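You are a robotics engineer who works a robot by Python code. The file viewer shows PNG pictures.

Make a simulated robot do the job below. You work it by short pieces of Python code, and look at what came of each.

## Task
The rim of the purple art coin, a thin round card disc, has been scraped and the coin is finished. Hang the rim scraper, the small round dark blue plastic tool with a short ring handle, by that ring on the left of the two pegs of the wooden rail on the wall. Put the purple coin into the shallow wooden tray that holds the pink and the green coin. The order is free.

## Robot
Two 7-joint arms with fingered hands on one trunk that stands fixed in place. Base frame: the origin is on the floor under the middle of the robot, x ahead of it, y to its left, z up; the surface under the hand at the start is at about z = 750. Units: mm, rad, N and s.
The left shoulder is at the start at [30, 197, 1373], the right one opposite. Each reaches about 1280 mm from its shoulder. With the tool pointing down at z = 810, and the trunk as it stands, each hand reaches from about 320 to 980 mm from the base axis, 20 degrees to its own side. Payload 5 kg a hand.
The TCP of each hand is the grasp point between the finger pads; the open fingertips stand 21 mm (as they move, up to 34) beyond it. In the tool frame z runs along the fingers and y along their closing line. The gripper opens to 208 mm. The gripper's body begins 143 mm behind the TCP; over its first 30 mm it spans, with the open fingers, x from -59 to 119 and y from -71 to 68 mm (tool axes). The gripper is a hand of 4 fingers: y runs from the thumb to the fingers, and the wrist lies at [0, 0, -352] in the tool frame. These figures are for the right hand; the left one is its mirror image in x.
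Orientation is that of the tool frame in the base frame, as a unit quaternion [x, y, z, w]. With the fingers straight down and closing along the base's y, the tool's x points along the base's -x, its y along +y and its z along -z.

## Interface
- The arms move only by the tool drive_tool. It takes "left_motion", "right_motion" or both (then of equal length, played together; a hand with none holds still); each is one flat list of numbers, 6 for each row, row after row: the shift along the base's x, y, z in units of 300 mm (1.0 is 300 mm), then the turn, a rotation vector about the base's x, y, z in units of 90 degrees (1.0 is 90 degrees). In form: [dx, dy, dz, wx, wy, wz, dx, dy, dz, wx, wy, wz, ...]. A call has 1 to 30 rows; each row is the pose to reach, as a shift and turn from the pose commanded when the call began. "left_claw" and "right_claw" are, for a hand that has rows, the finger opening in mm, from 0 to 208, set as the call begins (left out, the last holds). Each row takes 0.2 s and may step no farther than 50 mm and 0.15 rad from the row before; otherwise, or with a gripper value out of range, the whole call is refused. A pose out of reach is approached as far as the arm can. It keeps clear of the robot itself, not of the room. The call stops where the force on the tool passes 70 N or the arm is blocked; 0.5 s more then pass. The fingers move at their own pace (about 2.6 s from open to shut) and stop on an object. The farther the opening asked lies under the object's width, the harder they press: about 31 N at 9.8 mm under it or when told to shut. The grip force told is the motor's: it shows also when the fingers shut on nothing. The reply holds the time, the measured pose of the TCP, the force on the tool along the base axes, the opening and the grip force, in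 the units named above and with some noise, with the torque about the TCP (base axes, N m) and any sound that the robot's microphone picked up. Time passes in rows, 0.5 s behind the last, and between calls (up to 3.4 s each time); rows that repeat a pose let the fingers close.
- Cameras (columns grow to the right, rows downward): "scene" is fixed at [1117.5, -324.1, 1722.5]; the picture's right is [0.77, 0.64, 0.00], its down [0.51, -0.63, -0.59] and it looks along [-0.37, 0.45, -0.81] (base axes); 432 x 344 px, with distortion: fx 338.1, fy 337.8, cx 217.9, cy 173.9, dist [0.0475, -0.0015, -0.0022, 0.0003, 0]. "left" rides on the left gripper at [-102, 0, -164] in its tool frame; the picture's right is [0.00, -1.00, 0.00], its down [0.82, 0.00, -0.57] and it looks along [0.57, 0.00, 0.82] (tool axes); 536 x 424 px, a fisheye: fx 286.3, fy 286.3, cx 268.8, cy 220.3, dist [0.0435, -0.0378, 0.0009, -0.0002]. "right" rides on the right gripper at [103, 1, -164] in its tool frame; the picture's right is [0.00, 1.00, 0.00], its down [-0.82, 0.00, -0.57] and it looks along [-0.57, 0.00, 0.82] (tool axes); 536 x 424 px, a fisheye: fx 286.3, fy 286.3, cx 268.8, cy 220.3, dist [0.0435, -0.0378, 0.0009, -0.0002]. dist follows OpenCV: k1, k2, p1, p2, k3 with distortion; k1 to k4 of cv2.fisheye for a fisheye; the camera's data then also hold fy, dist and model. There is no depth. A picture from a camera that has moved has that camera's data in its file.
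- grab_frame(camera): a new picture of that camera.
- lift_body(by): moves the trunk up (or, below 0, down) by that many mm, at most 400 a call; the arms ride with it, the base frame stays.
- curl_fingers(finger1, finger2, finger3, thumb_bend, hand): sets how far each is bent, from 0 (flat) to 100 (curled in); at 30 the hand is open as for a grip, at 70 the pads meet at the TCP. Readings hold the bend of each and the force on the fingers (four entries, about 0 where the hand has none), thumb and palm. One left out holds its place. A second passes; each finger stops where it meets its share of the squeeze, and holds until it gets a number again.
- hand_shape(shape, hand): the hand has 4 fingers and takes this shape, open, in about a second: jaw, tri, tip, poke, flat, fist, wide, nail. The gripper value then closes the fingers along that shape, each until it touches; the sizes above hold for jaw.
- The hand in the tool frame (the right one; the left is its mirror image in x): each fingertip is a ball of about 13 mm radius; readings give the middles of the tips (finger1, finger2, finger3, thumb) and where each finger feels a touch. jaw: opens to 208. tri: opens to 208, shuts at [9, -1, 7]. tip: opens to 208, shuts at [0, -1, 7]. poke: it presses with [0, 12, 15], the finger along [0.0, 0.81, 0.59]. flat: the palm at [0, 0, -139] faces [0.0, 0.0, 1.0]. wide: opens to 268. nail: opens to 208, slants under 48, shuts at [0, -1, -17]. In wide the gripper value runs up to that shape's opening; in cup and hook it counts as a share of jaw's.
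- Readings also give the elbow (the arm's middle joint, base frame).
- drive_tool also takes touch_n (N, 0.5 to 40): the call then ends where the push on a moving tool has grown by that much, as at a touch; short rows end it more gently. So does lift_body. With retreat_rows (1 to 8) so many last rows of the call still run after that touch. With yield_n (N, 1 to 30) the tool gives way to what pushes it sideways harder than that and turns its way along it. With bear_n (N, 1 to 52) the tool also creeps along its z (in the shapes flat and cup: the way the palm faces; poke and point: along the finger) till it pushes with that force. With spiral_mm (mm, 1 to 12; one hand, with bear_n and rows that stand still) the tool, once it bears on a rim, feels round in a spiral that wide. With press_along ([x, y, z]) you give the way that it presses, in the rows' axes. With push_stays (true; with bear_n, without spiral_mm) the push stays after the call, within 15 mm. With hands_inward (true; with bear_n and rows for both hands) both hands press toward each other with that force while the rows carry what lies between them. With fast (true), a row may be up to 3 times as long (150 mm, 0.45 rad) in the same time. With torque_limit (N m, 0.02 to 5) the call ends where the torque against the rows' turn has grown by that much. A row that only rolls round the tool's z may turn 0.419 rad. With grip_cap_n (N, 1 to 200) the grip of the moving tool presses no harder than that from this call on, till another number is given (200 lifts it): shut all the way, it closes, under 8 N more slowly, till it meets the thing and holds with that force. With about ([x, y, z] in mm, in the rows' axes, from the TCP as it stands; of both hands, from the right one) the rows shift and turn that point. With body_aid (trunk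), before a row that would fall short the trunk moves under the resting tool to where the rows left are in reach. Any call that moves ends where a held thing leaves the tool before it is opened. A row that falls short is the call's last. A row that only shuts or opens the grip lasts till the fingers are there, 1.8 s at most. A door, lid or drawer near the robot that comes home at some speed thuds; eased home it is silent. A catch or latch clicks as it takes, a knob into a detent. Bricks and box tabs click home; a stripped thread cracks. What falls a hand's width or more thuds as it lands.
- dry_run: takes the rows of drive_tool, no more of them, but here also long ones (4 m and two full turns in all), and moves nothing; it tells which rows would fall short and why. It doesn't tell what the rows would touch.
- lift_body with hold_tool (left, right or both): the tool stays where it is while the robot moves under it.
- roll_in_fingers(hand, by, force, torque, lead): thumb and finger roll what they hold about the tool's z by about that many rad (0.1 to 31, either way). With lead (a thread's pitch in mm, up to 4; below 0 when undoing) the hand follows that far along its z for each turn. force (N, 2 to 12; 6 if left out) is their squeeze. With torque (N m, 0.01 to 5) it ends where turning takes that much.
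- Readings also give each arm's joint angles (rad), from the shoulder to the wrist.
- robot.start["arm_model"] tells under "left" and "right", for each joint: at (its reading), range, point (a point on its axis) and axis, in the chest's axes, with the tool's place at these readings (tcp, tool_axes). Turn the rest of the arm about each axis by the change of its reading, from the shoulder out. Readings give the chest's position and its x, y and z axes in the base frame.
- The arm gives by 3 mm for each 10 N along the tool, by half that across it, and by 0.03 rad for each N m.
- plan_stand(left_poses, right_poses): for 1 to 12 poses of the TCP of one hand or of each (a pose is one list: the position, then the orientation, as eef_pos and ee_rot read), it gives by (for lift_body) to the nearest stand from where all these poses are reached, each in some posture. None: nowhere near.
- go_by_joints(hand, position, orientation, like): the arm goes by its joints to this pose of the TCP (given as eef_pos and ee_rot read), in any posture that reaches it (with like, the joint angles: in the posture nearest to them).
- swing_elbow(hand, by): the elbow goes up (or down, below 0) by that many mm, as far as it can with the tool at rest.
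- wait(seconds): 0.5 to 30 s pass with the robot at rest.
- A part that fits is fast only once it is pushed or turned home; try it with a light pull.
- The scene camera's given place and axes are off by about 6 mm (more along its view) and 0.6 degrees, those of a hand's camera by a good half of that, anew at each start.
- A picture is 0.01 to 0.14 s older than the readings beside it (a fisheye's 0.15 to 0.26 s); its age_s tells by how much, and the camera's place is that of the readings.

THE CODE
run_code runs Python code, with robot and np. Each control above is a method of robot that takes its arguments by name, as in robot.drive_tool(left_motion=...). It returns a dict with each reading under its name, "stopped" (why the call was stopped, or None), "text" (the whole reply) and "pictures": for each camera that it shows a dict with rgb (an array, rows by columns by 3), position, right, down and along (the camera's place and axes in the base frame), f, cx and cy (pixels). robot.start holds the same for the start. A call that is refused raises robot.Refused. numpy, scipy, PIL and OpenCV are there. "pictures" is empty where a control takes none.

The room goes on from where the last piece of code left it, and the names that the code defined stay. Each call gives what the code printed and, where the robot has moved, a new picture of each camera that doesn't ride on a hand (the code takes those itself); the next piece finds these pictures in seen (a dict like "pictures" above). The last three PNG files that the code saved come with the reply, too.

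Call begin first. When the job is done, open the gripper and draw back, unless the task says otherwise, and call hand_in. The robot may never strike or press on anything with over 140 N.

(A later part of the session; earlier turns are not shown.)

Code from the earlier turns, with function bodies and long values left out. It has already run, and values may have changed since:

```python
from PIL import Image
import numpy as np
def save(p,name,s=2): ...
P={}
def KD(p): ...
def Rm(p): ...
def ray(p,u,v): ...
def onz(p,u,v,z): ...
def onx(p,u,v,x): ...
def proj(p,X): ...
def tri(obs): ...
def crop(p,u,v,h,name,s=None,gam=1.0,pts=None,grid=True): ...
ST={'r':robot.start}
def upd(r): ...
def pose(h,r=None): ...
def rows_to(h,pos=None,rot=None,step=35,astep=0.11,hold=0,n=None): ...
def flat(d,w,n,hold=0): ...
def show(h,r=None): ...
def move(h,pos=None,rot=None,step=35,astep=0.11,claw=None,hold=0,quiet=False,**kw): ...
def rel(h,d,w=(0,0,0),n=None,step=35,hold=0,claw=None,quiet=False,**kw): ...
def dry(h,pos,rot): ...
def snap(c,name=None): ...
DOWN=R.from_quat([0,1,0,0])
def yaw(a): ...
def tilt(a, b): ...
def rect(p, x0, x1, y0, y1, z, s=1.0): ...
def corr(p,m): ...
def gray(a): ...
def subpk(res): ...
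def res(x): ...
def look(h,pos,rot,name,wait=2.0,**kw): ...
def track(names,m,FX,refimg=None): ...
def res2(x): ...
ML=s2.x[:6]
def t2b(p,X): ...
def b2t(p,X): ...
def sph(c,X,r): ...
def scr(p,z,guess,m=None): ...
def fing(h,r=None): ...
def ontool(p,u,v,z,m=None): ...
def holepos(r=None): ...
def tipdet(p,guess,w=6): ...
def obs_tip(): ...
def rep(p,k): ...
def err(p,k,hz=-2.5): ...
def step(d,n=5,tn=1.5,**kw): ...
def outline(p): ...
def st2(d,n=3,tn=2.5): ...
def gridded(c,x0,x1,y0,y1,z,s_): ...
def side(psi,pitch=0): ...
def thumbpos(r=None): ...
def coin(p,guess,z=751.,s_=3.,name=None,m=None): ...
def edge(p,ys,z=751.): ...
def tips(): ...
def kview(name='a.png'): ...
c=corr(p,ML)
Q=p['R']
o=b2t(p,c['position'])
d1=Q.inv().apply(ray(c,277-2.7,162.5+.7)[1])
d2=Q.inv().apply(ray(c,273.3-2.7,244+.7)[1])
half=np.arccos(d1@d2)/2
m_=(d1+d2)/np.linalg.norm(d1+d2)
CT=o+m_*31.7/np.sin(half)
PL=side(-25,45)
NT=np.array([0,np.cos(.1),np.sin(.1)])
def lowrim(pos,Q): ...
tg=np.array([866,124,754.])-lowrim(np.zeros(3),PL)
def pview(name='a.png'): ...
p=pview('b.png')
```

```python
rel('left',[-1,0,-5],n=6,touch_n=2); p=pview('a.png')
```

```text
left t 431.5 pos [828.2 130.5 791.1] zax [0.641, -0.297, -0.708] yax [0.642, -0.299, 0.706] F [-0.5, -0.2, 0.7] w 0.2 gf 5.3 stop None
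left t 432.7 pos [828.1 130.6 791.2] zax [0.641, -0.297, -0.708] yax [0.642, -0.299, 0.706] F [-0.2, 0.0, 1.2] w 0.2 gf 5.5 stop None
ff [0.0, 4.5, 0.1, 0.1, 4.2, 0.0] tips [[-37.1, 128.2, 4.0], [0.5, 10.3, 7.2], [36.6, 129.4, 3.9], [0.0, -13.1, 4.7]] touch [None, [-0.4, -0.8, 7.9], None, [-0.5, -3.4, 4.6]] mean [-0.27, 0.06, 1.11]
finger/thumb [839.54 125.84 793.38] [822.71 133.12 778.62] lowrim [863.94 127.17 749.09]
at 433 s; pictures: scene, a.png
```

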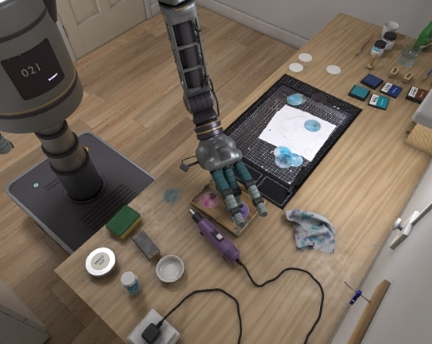

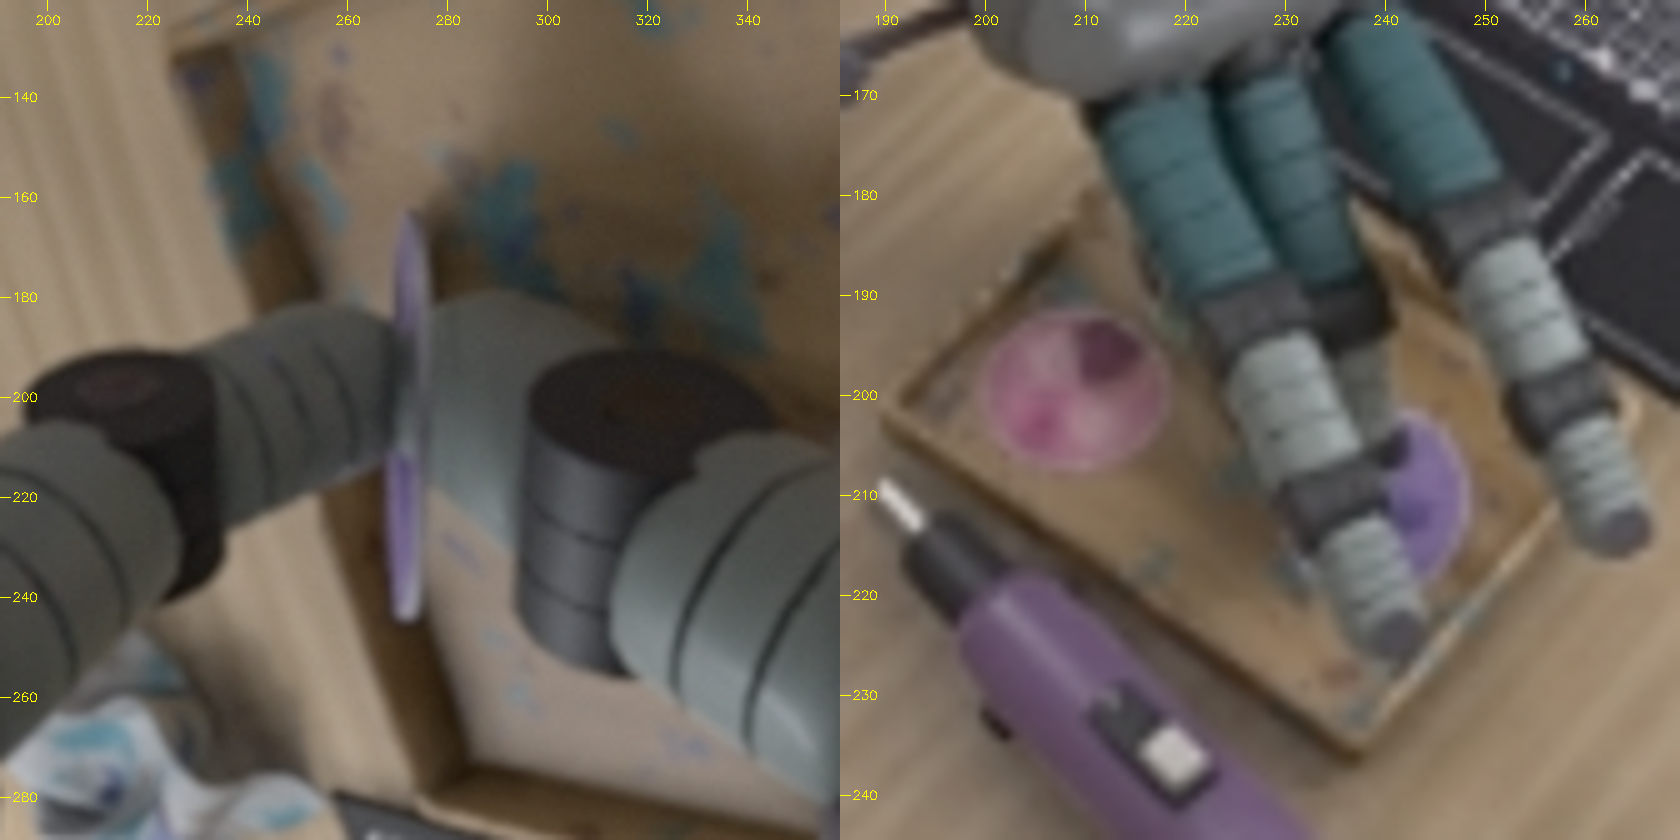

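```python
rel('left',[0,0,2],n=2,quiet=True)
rel('left',[0,0,0],n=8,claw=14); p=pview('a.png')
```

```text
left t 436.3 pos [828.  128.3 794.8] zax [0.641, -0.297, -0.708] yax [0.642, -0.299, 0.706] F [-0.4, 0.9, 0.3] w 13.3 gf 0.1 stop None
left t 437.5 pos [828.  128.2 794.8] zax [0.641, -0.297, -0.708] yax [0.642, -0.299, 0.706] F [-0.5, 0.1, -0.3] w 13.3 gf 0.1 stop None
ff [0.0, 0.0, 0.0, 0.1, 0.0, 0.0] tips [[-37.1, 160.8, -16.4], [0.1, 18.5, 9.3], [37.1, 163.9, -19.5], [0.3, -21.6, 6.0]] touch None mean [0.01, -0.05, 0.17]
finger/thumb [845.87 120.01 801.29] [818.11 133.14 775.29] lowrim [863.84 124.77 752.69]
at 438 s; pictures: scene, a.png
```

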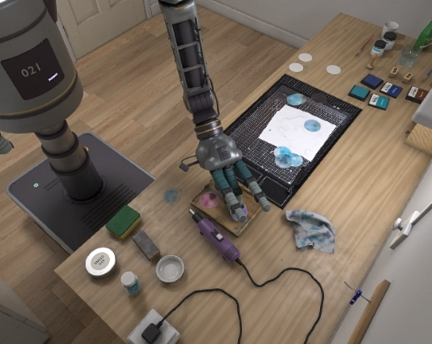

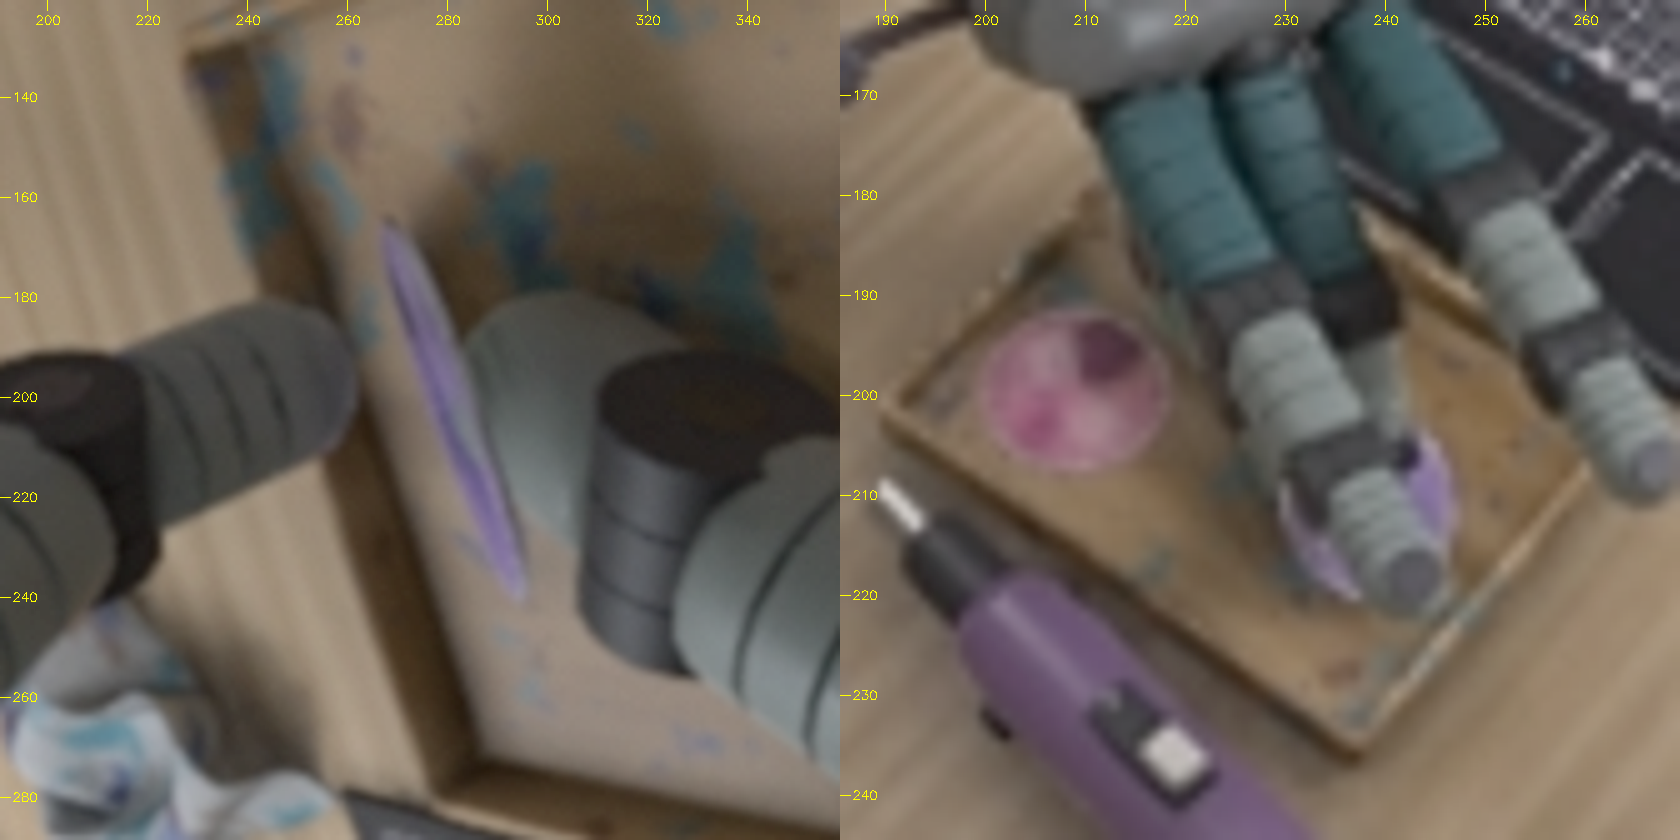

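```python
rel('left',[-14,1,0],n=10,touch_n=3); p=pview('a.png')
rel('left',[-14,1,0],n=10,touch_n=3); p=pview('b.png')
```

```text
left t 439.8 pos [814.4 129.3 793.6] zax [0.641, -0.297, -0.708] yax [0.642, -0.299, 0.706] F [-1.4, -0.6, 1.0] w 13.4 gf 0.1 stop None
left t 441.0 pos [814.3 129.2 793.4] zax [0.641, -0.297, -0.708] yax [0.642, -0.299, 0.706] F [-0.1, 0.1, -0.3] w 13.4 gf 0.1 stop None
ff [0.0, 0.1, 0.0, 0.0, 0.1, 0.1] tips [[-37.1, 160.8, -16.4], [0.1, 18.5, 9.3], [37.1, 163.9, -19.5], [0.3, -21.6, 6.0]] touch None mean [0.17, 0.3, 0.0]
finger/thumb [832.17 121.01 799.89] [804.41 134.14 773.89] lowrim [850.14 125.77 751.29]
left t 443.4 pos [801.9 132.9 793. ] zax [0.641, -0.297, -0.708] yax [0.642, -0.299, 0.706] F [-0.1, -0.3, 0.7] w 13.4 gf 0.0 stop None
left t 444.6 pos [801.5 132.6 793.3] zax [0.641, -0.297, -0.708] yax [0.642, -0.299, 0.706] F [-0.9, 0.6, -0.6] w 13.4 gf 0.1 stop None
ff [0.0, 0.0, 0.0, 0.0, 0.0, 0.0] tips [[-37.1, 160.8, -16.4], [0.1, 18.5, 9.3], [37.1, 163.9, -19.5], [0.3, -21.6, 6.0]] touch None mean [0.1, 0.04, 0.16]
finger/thumb [819.37 124.41 799.79] [791.61 137.54 773.79] lowrim [837.34 129.17 751.19]
at 445 s; pictures: scene, a.png, b.png
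```

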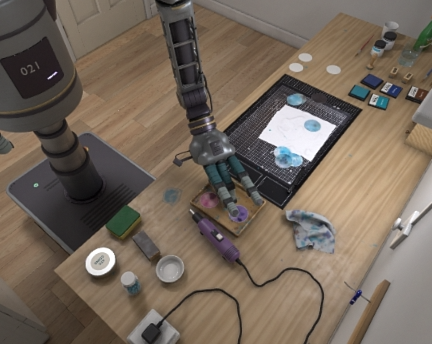

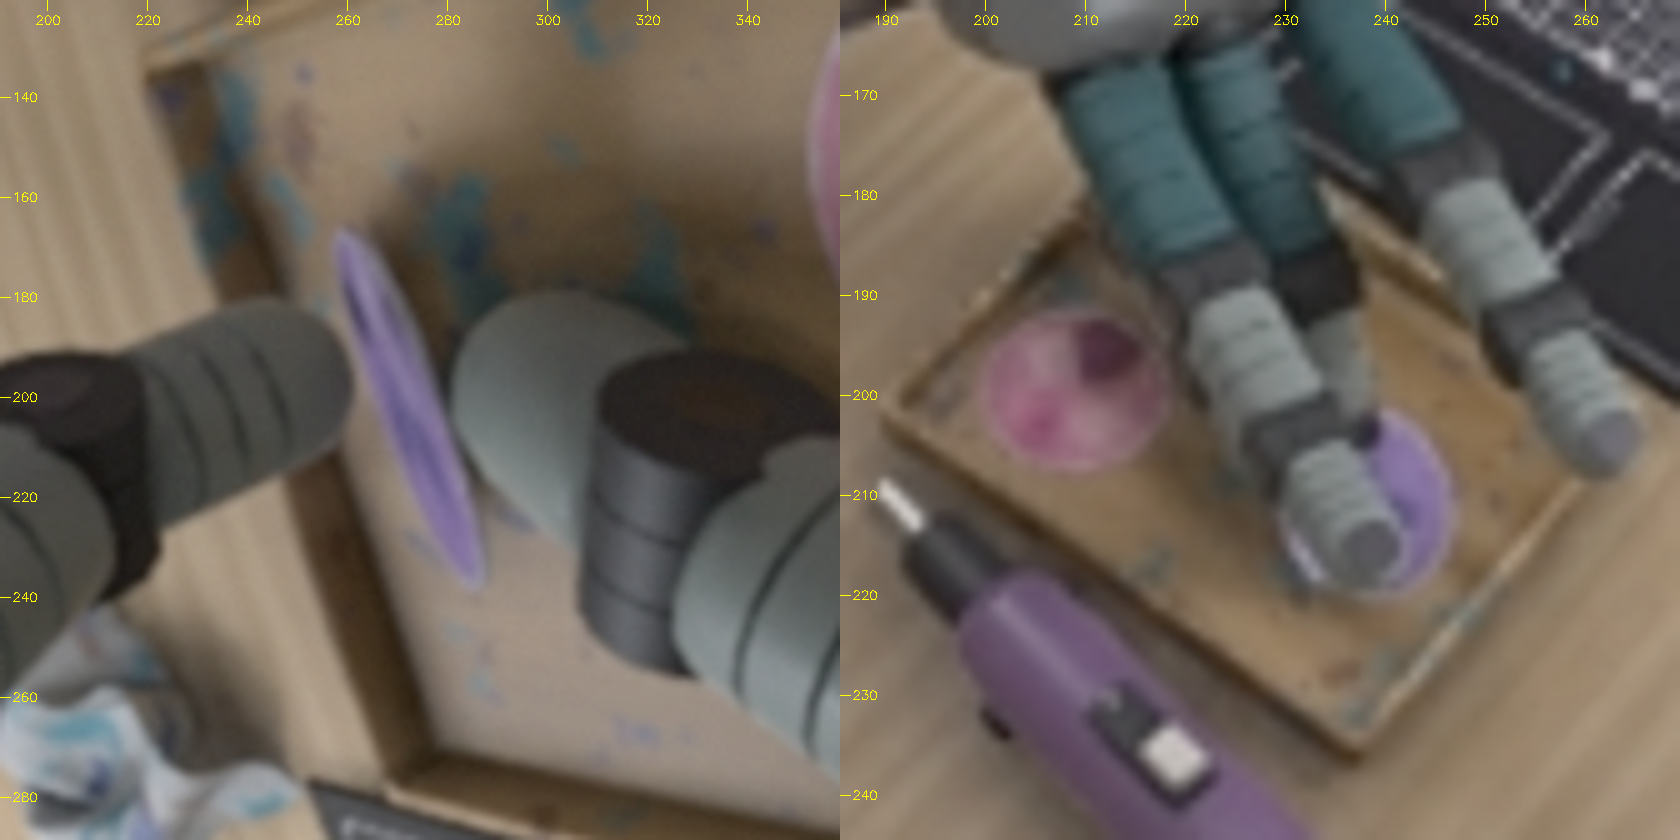

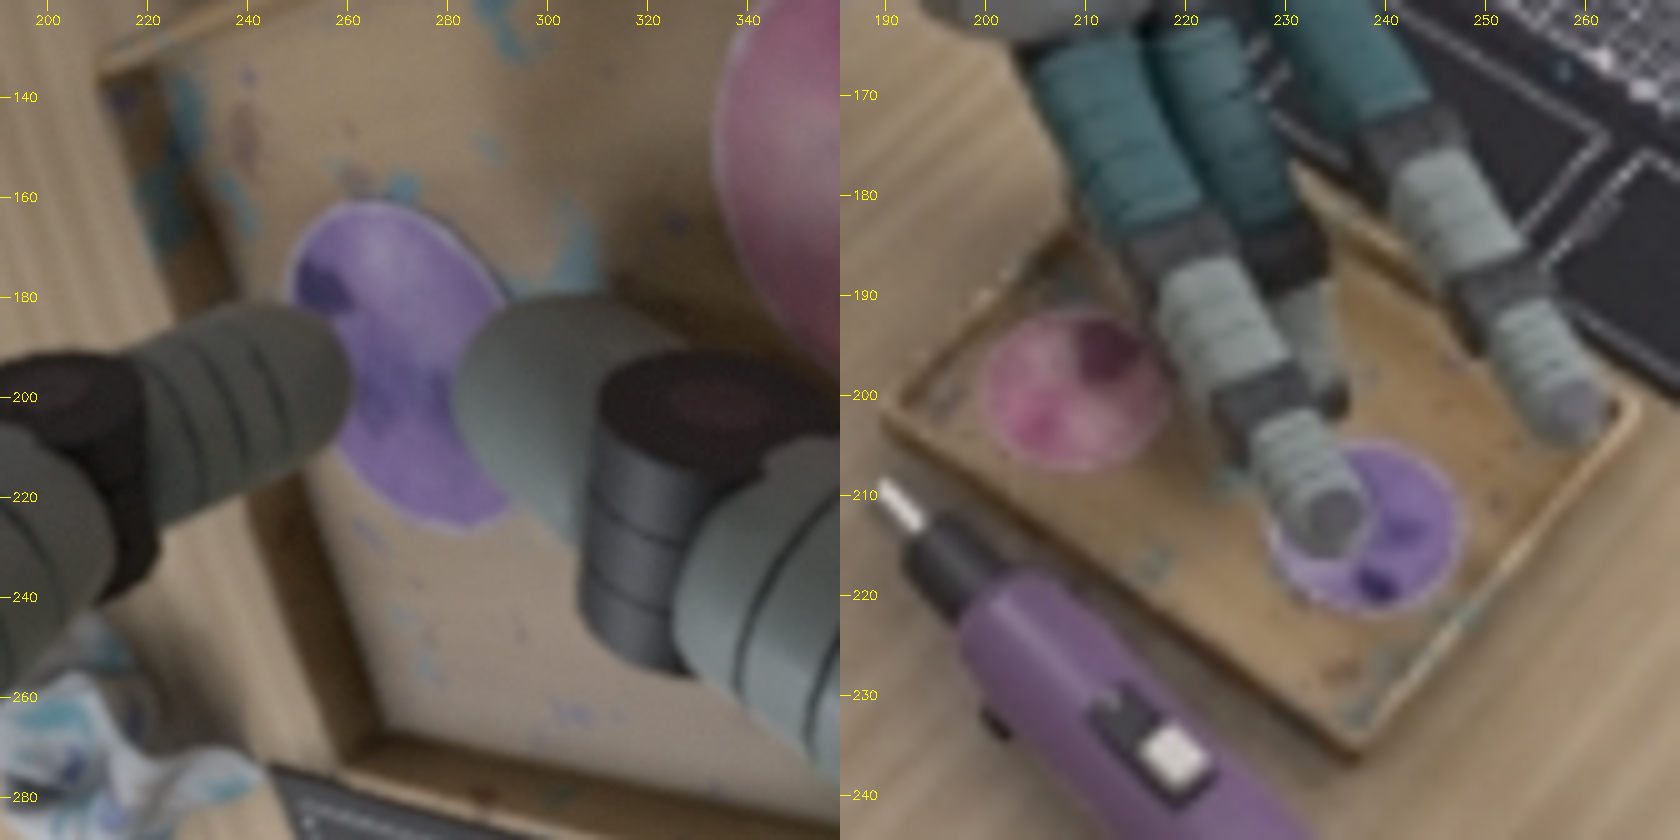

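```python
rel('left',[-3,0,30],n=6); rel('left',[-20,10,130],step=25)
move('left',[760,200,1080],tilt(0,-20),step=25,astep=.09)
upd(robot.hand_shape(shape='jaw',hand='left'))
p=look('left',[780,200,1020],tilt(0,-30),'F0',claw=208,grip_cap_n=200); save(p,'a.png')
p=look('left',[930,120,1130],tilt(0,-75),'F1'); q=proj(corr(p,ML),[1213,-3,1040])[0]; crop(p,q[0]+30,q[1],80,'b.png')
move('left',[720,480,1180],DOWN); upd(robot.wait(seconds=3)); show('left'); show('right')
s_=snap('scene')
Image.fromarray(np.hstack([np.array(Image.fromarray(x['rgb']).resize((864,688),Image.LANCZOS)) for x in (P['scene'],s_)])).save('c.png')
```

```text
left t 446.1 pos [795.2 130.4 823.3] zax [0.641, -0.297, -0.708] yax [0.642, -0.299, 0.706] F [0.1, -0.5, -0.2] w 13.4 gf 0.0 stop None
left t 447.9 pos [776.3 140.2 953.5] zax [0.641, -0.297, -0.708] yax [0.642, -0.299, 0.706] F [-0.1, -0.2, -0.4] w 13.4 gf 0.1 stop None
left t 453.4 pos [ 759.6  200.2 1079.3] zax [0.344, 0.0, -0.939] yax [-0.002, 1.0, -0.0] F [-0.1, 0.0, 0.1] w 13.4 gf 0.2 stop None
left t 457.9 pos [ 778.8  200.1 1020.9] zax [0.497, -0.001, -0.868] yax [0.002, 1.0, 0.001] F [0.6, 0.9, 0.3] w 207.1 gf 0.1 stop None
left t 462.6 pos [ 933.   120.9 1127.6] zax [0.966, 0.002, -0.258] yax [-0.003, 1.0, -0.002] F [1.4, -0.2, -1.0] w 207.1 gf 0.0 stop None
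left t 466.2 pos [ 721.4  480.8 1180.9] zax [0.002, -0.004, -1.0] yax [0.004, 1.0, -0.004] F [-0.3, -0.9, 0.1] w 207.1 gf 0.1 stop None
left t 469.2 pos [ 721.5  480.6 1181.1] zax [0.004, -0.004, -1.0] yax [0.004, 1.0, -0.004] F [-0.6, -0.3, -0.5] w 207.1 gf 0.1 stop None
right t 469.2 pos [ 614.7 -382.8 1330.6] zax [-0.002, 0.0, -1.0] yax [0.0, 1.0, 0.0] F [0.2, 0.1, 0.5] w 207.9 gf 0.1 stop None
at 469 s; pictures: scene, a.png, b.png, c.png
```

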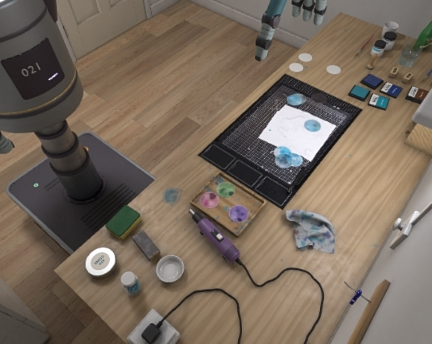

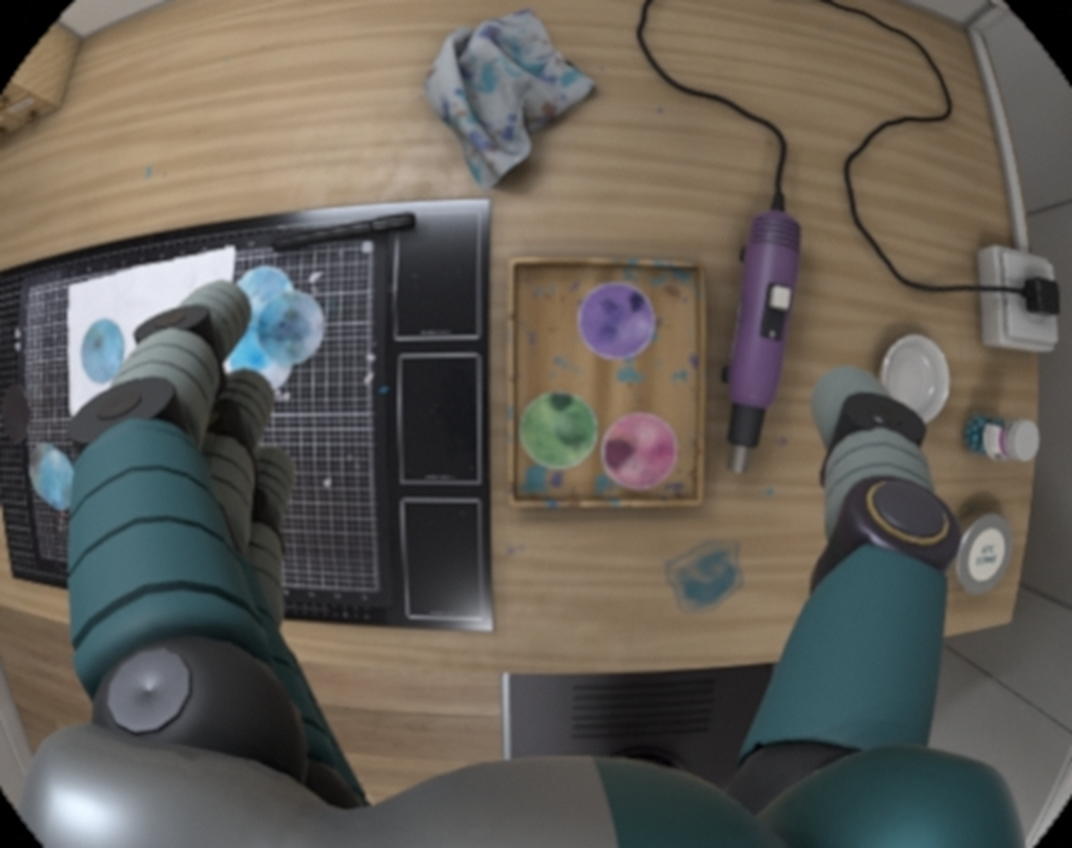

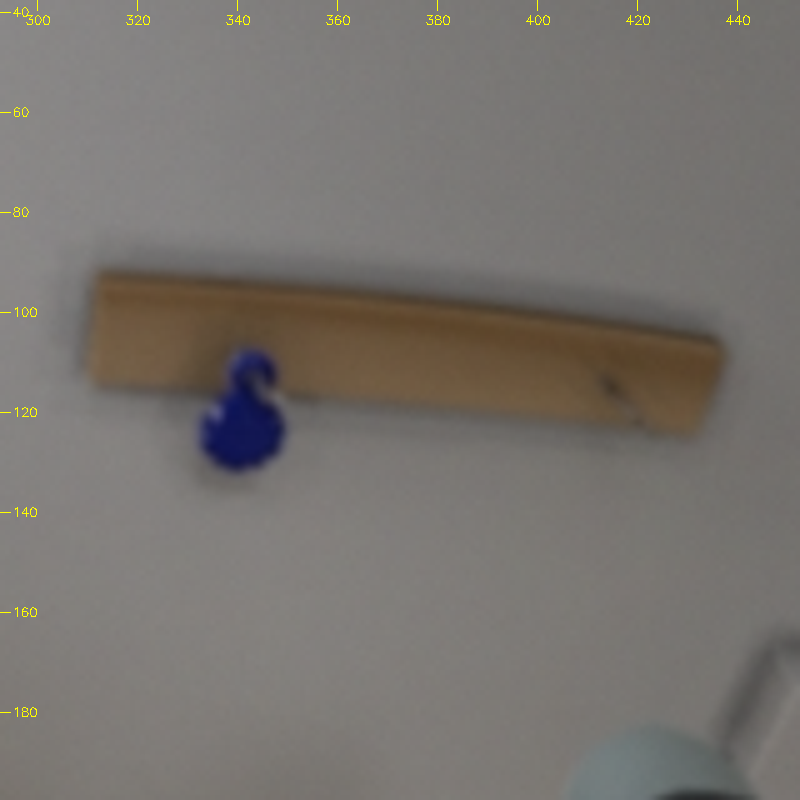

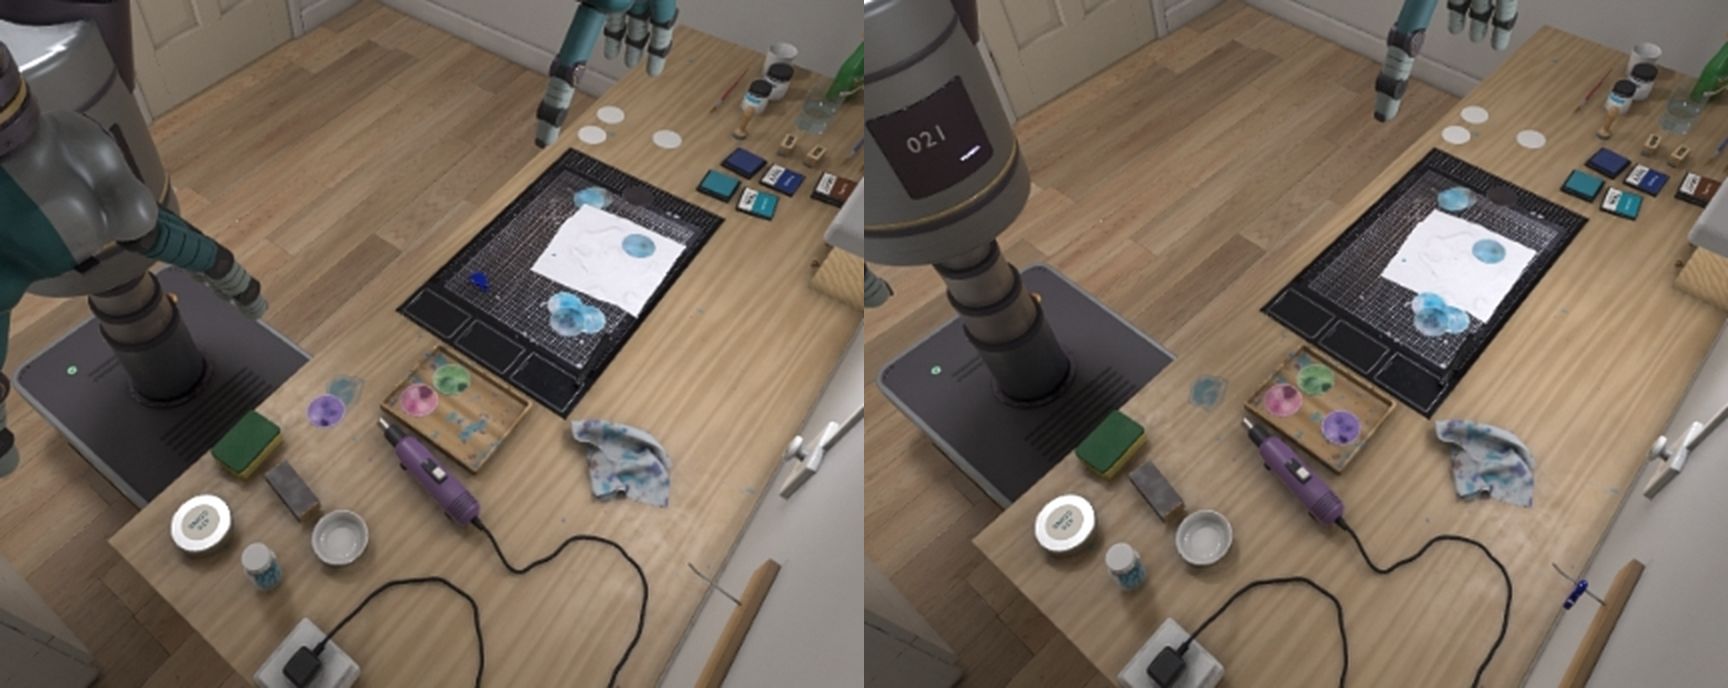

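Request:
hand_in()

```text
Handed in.
```

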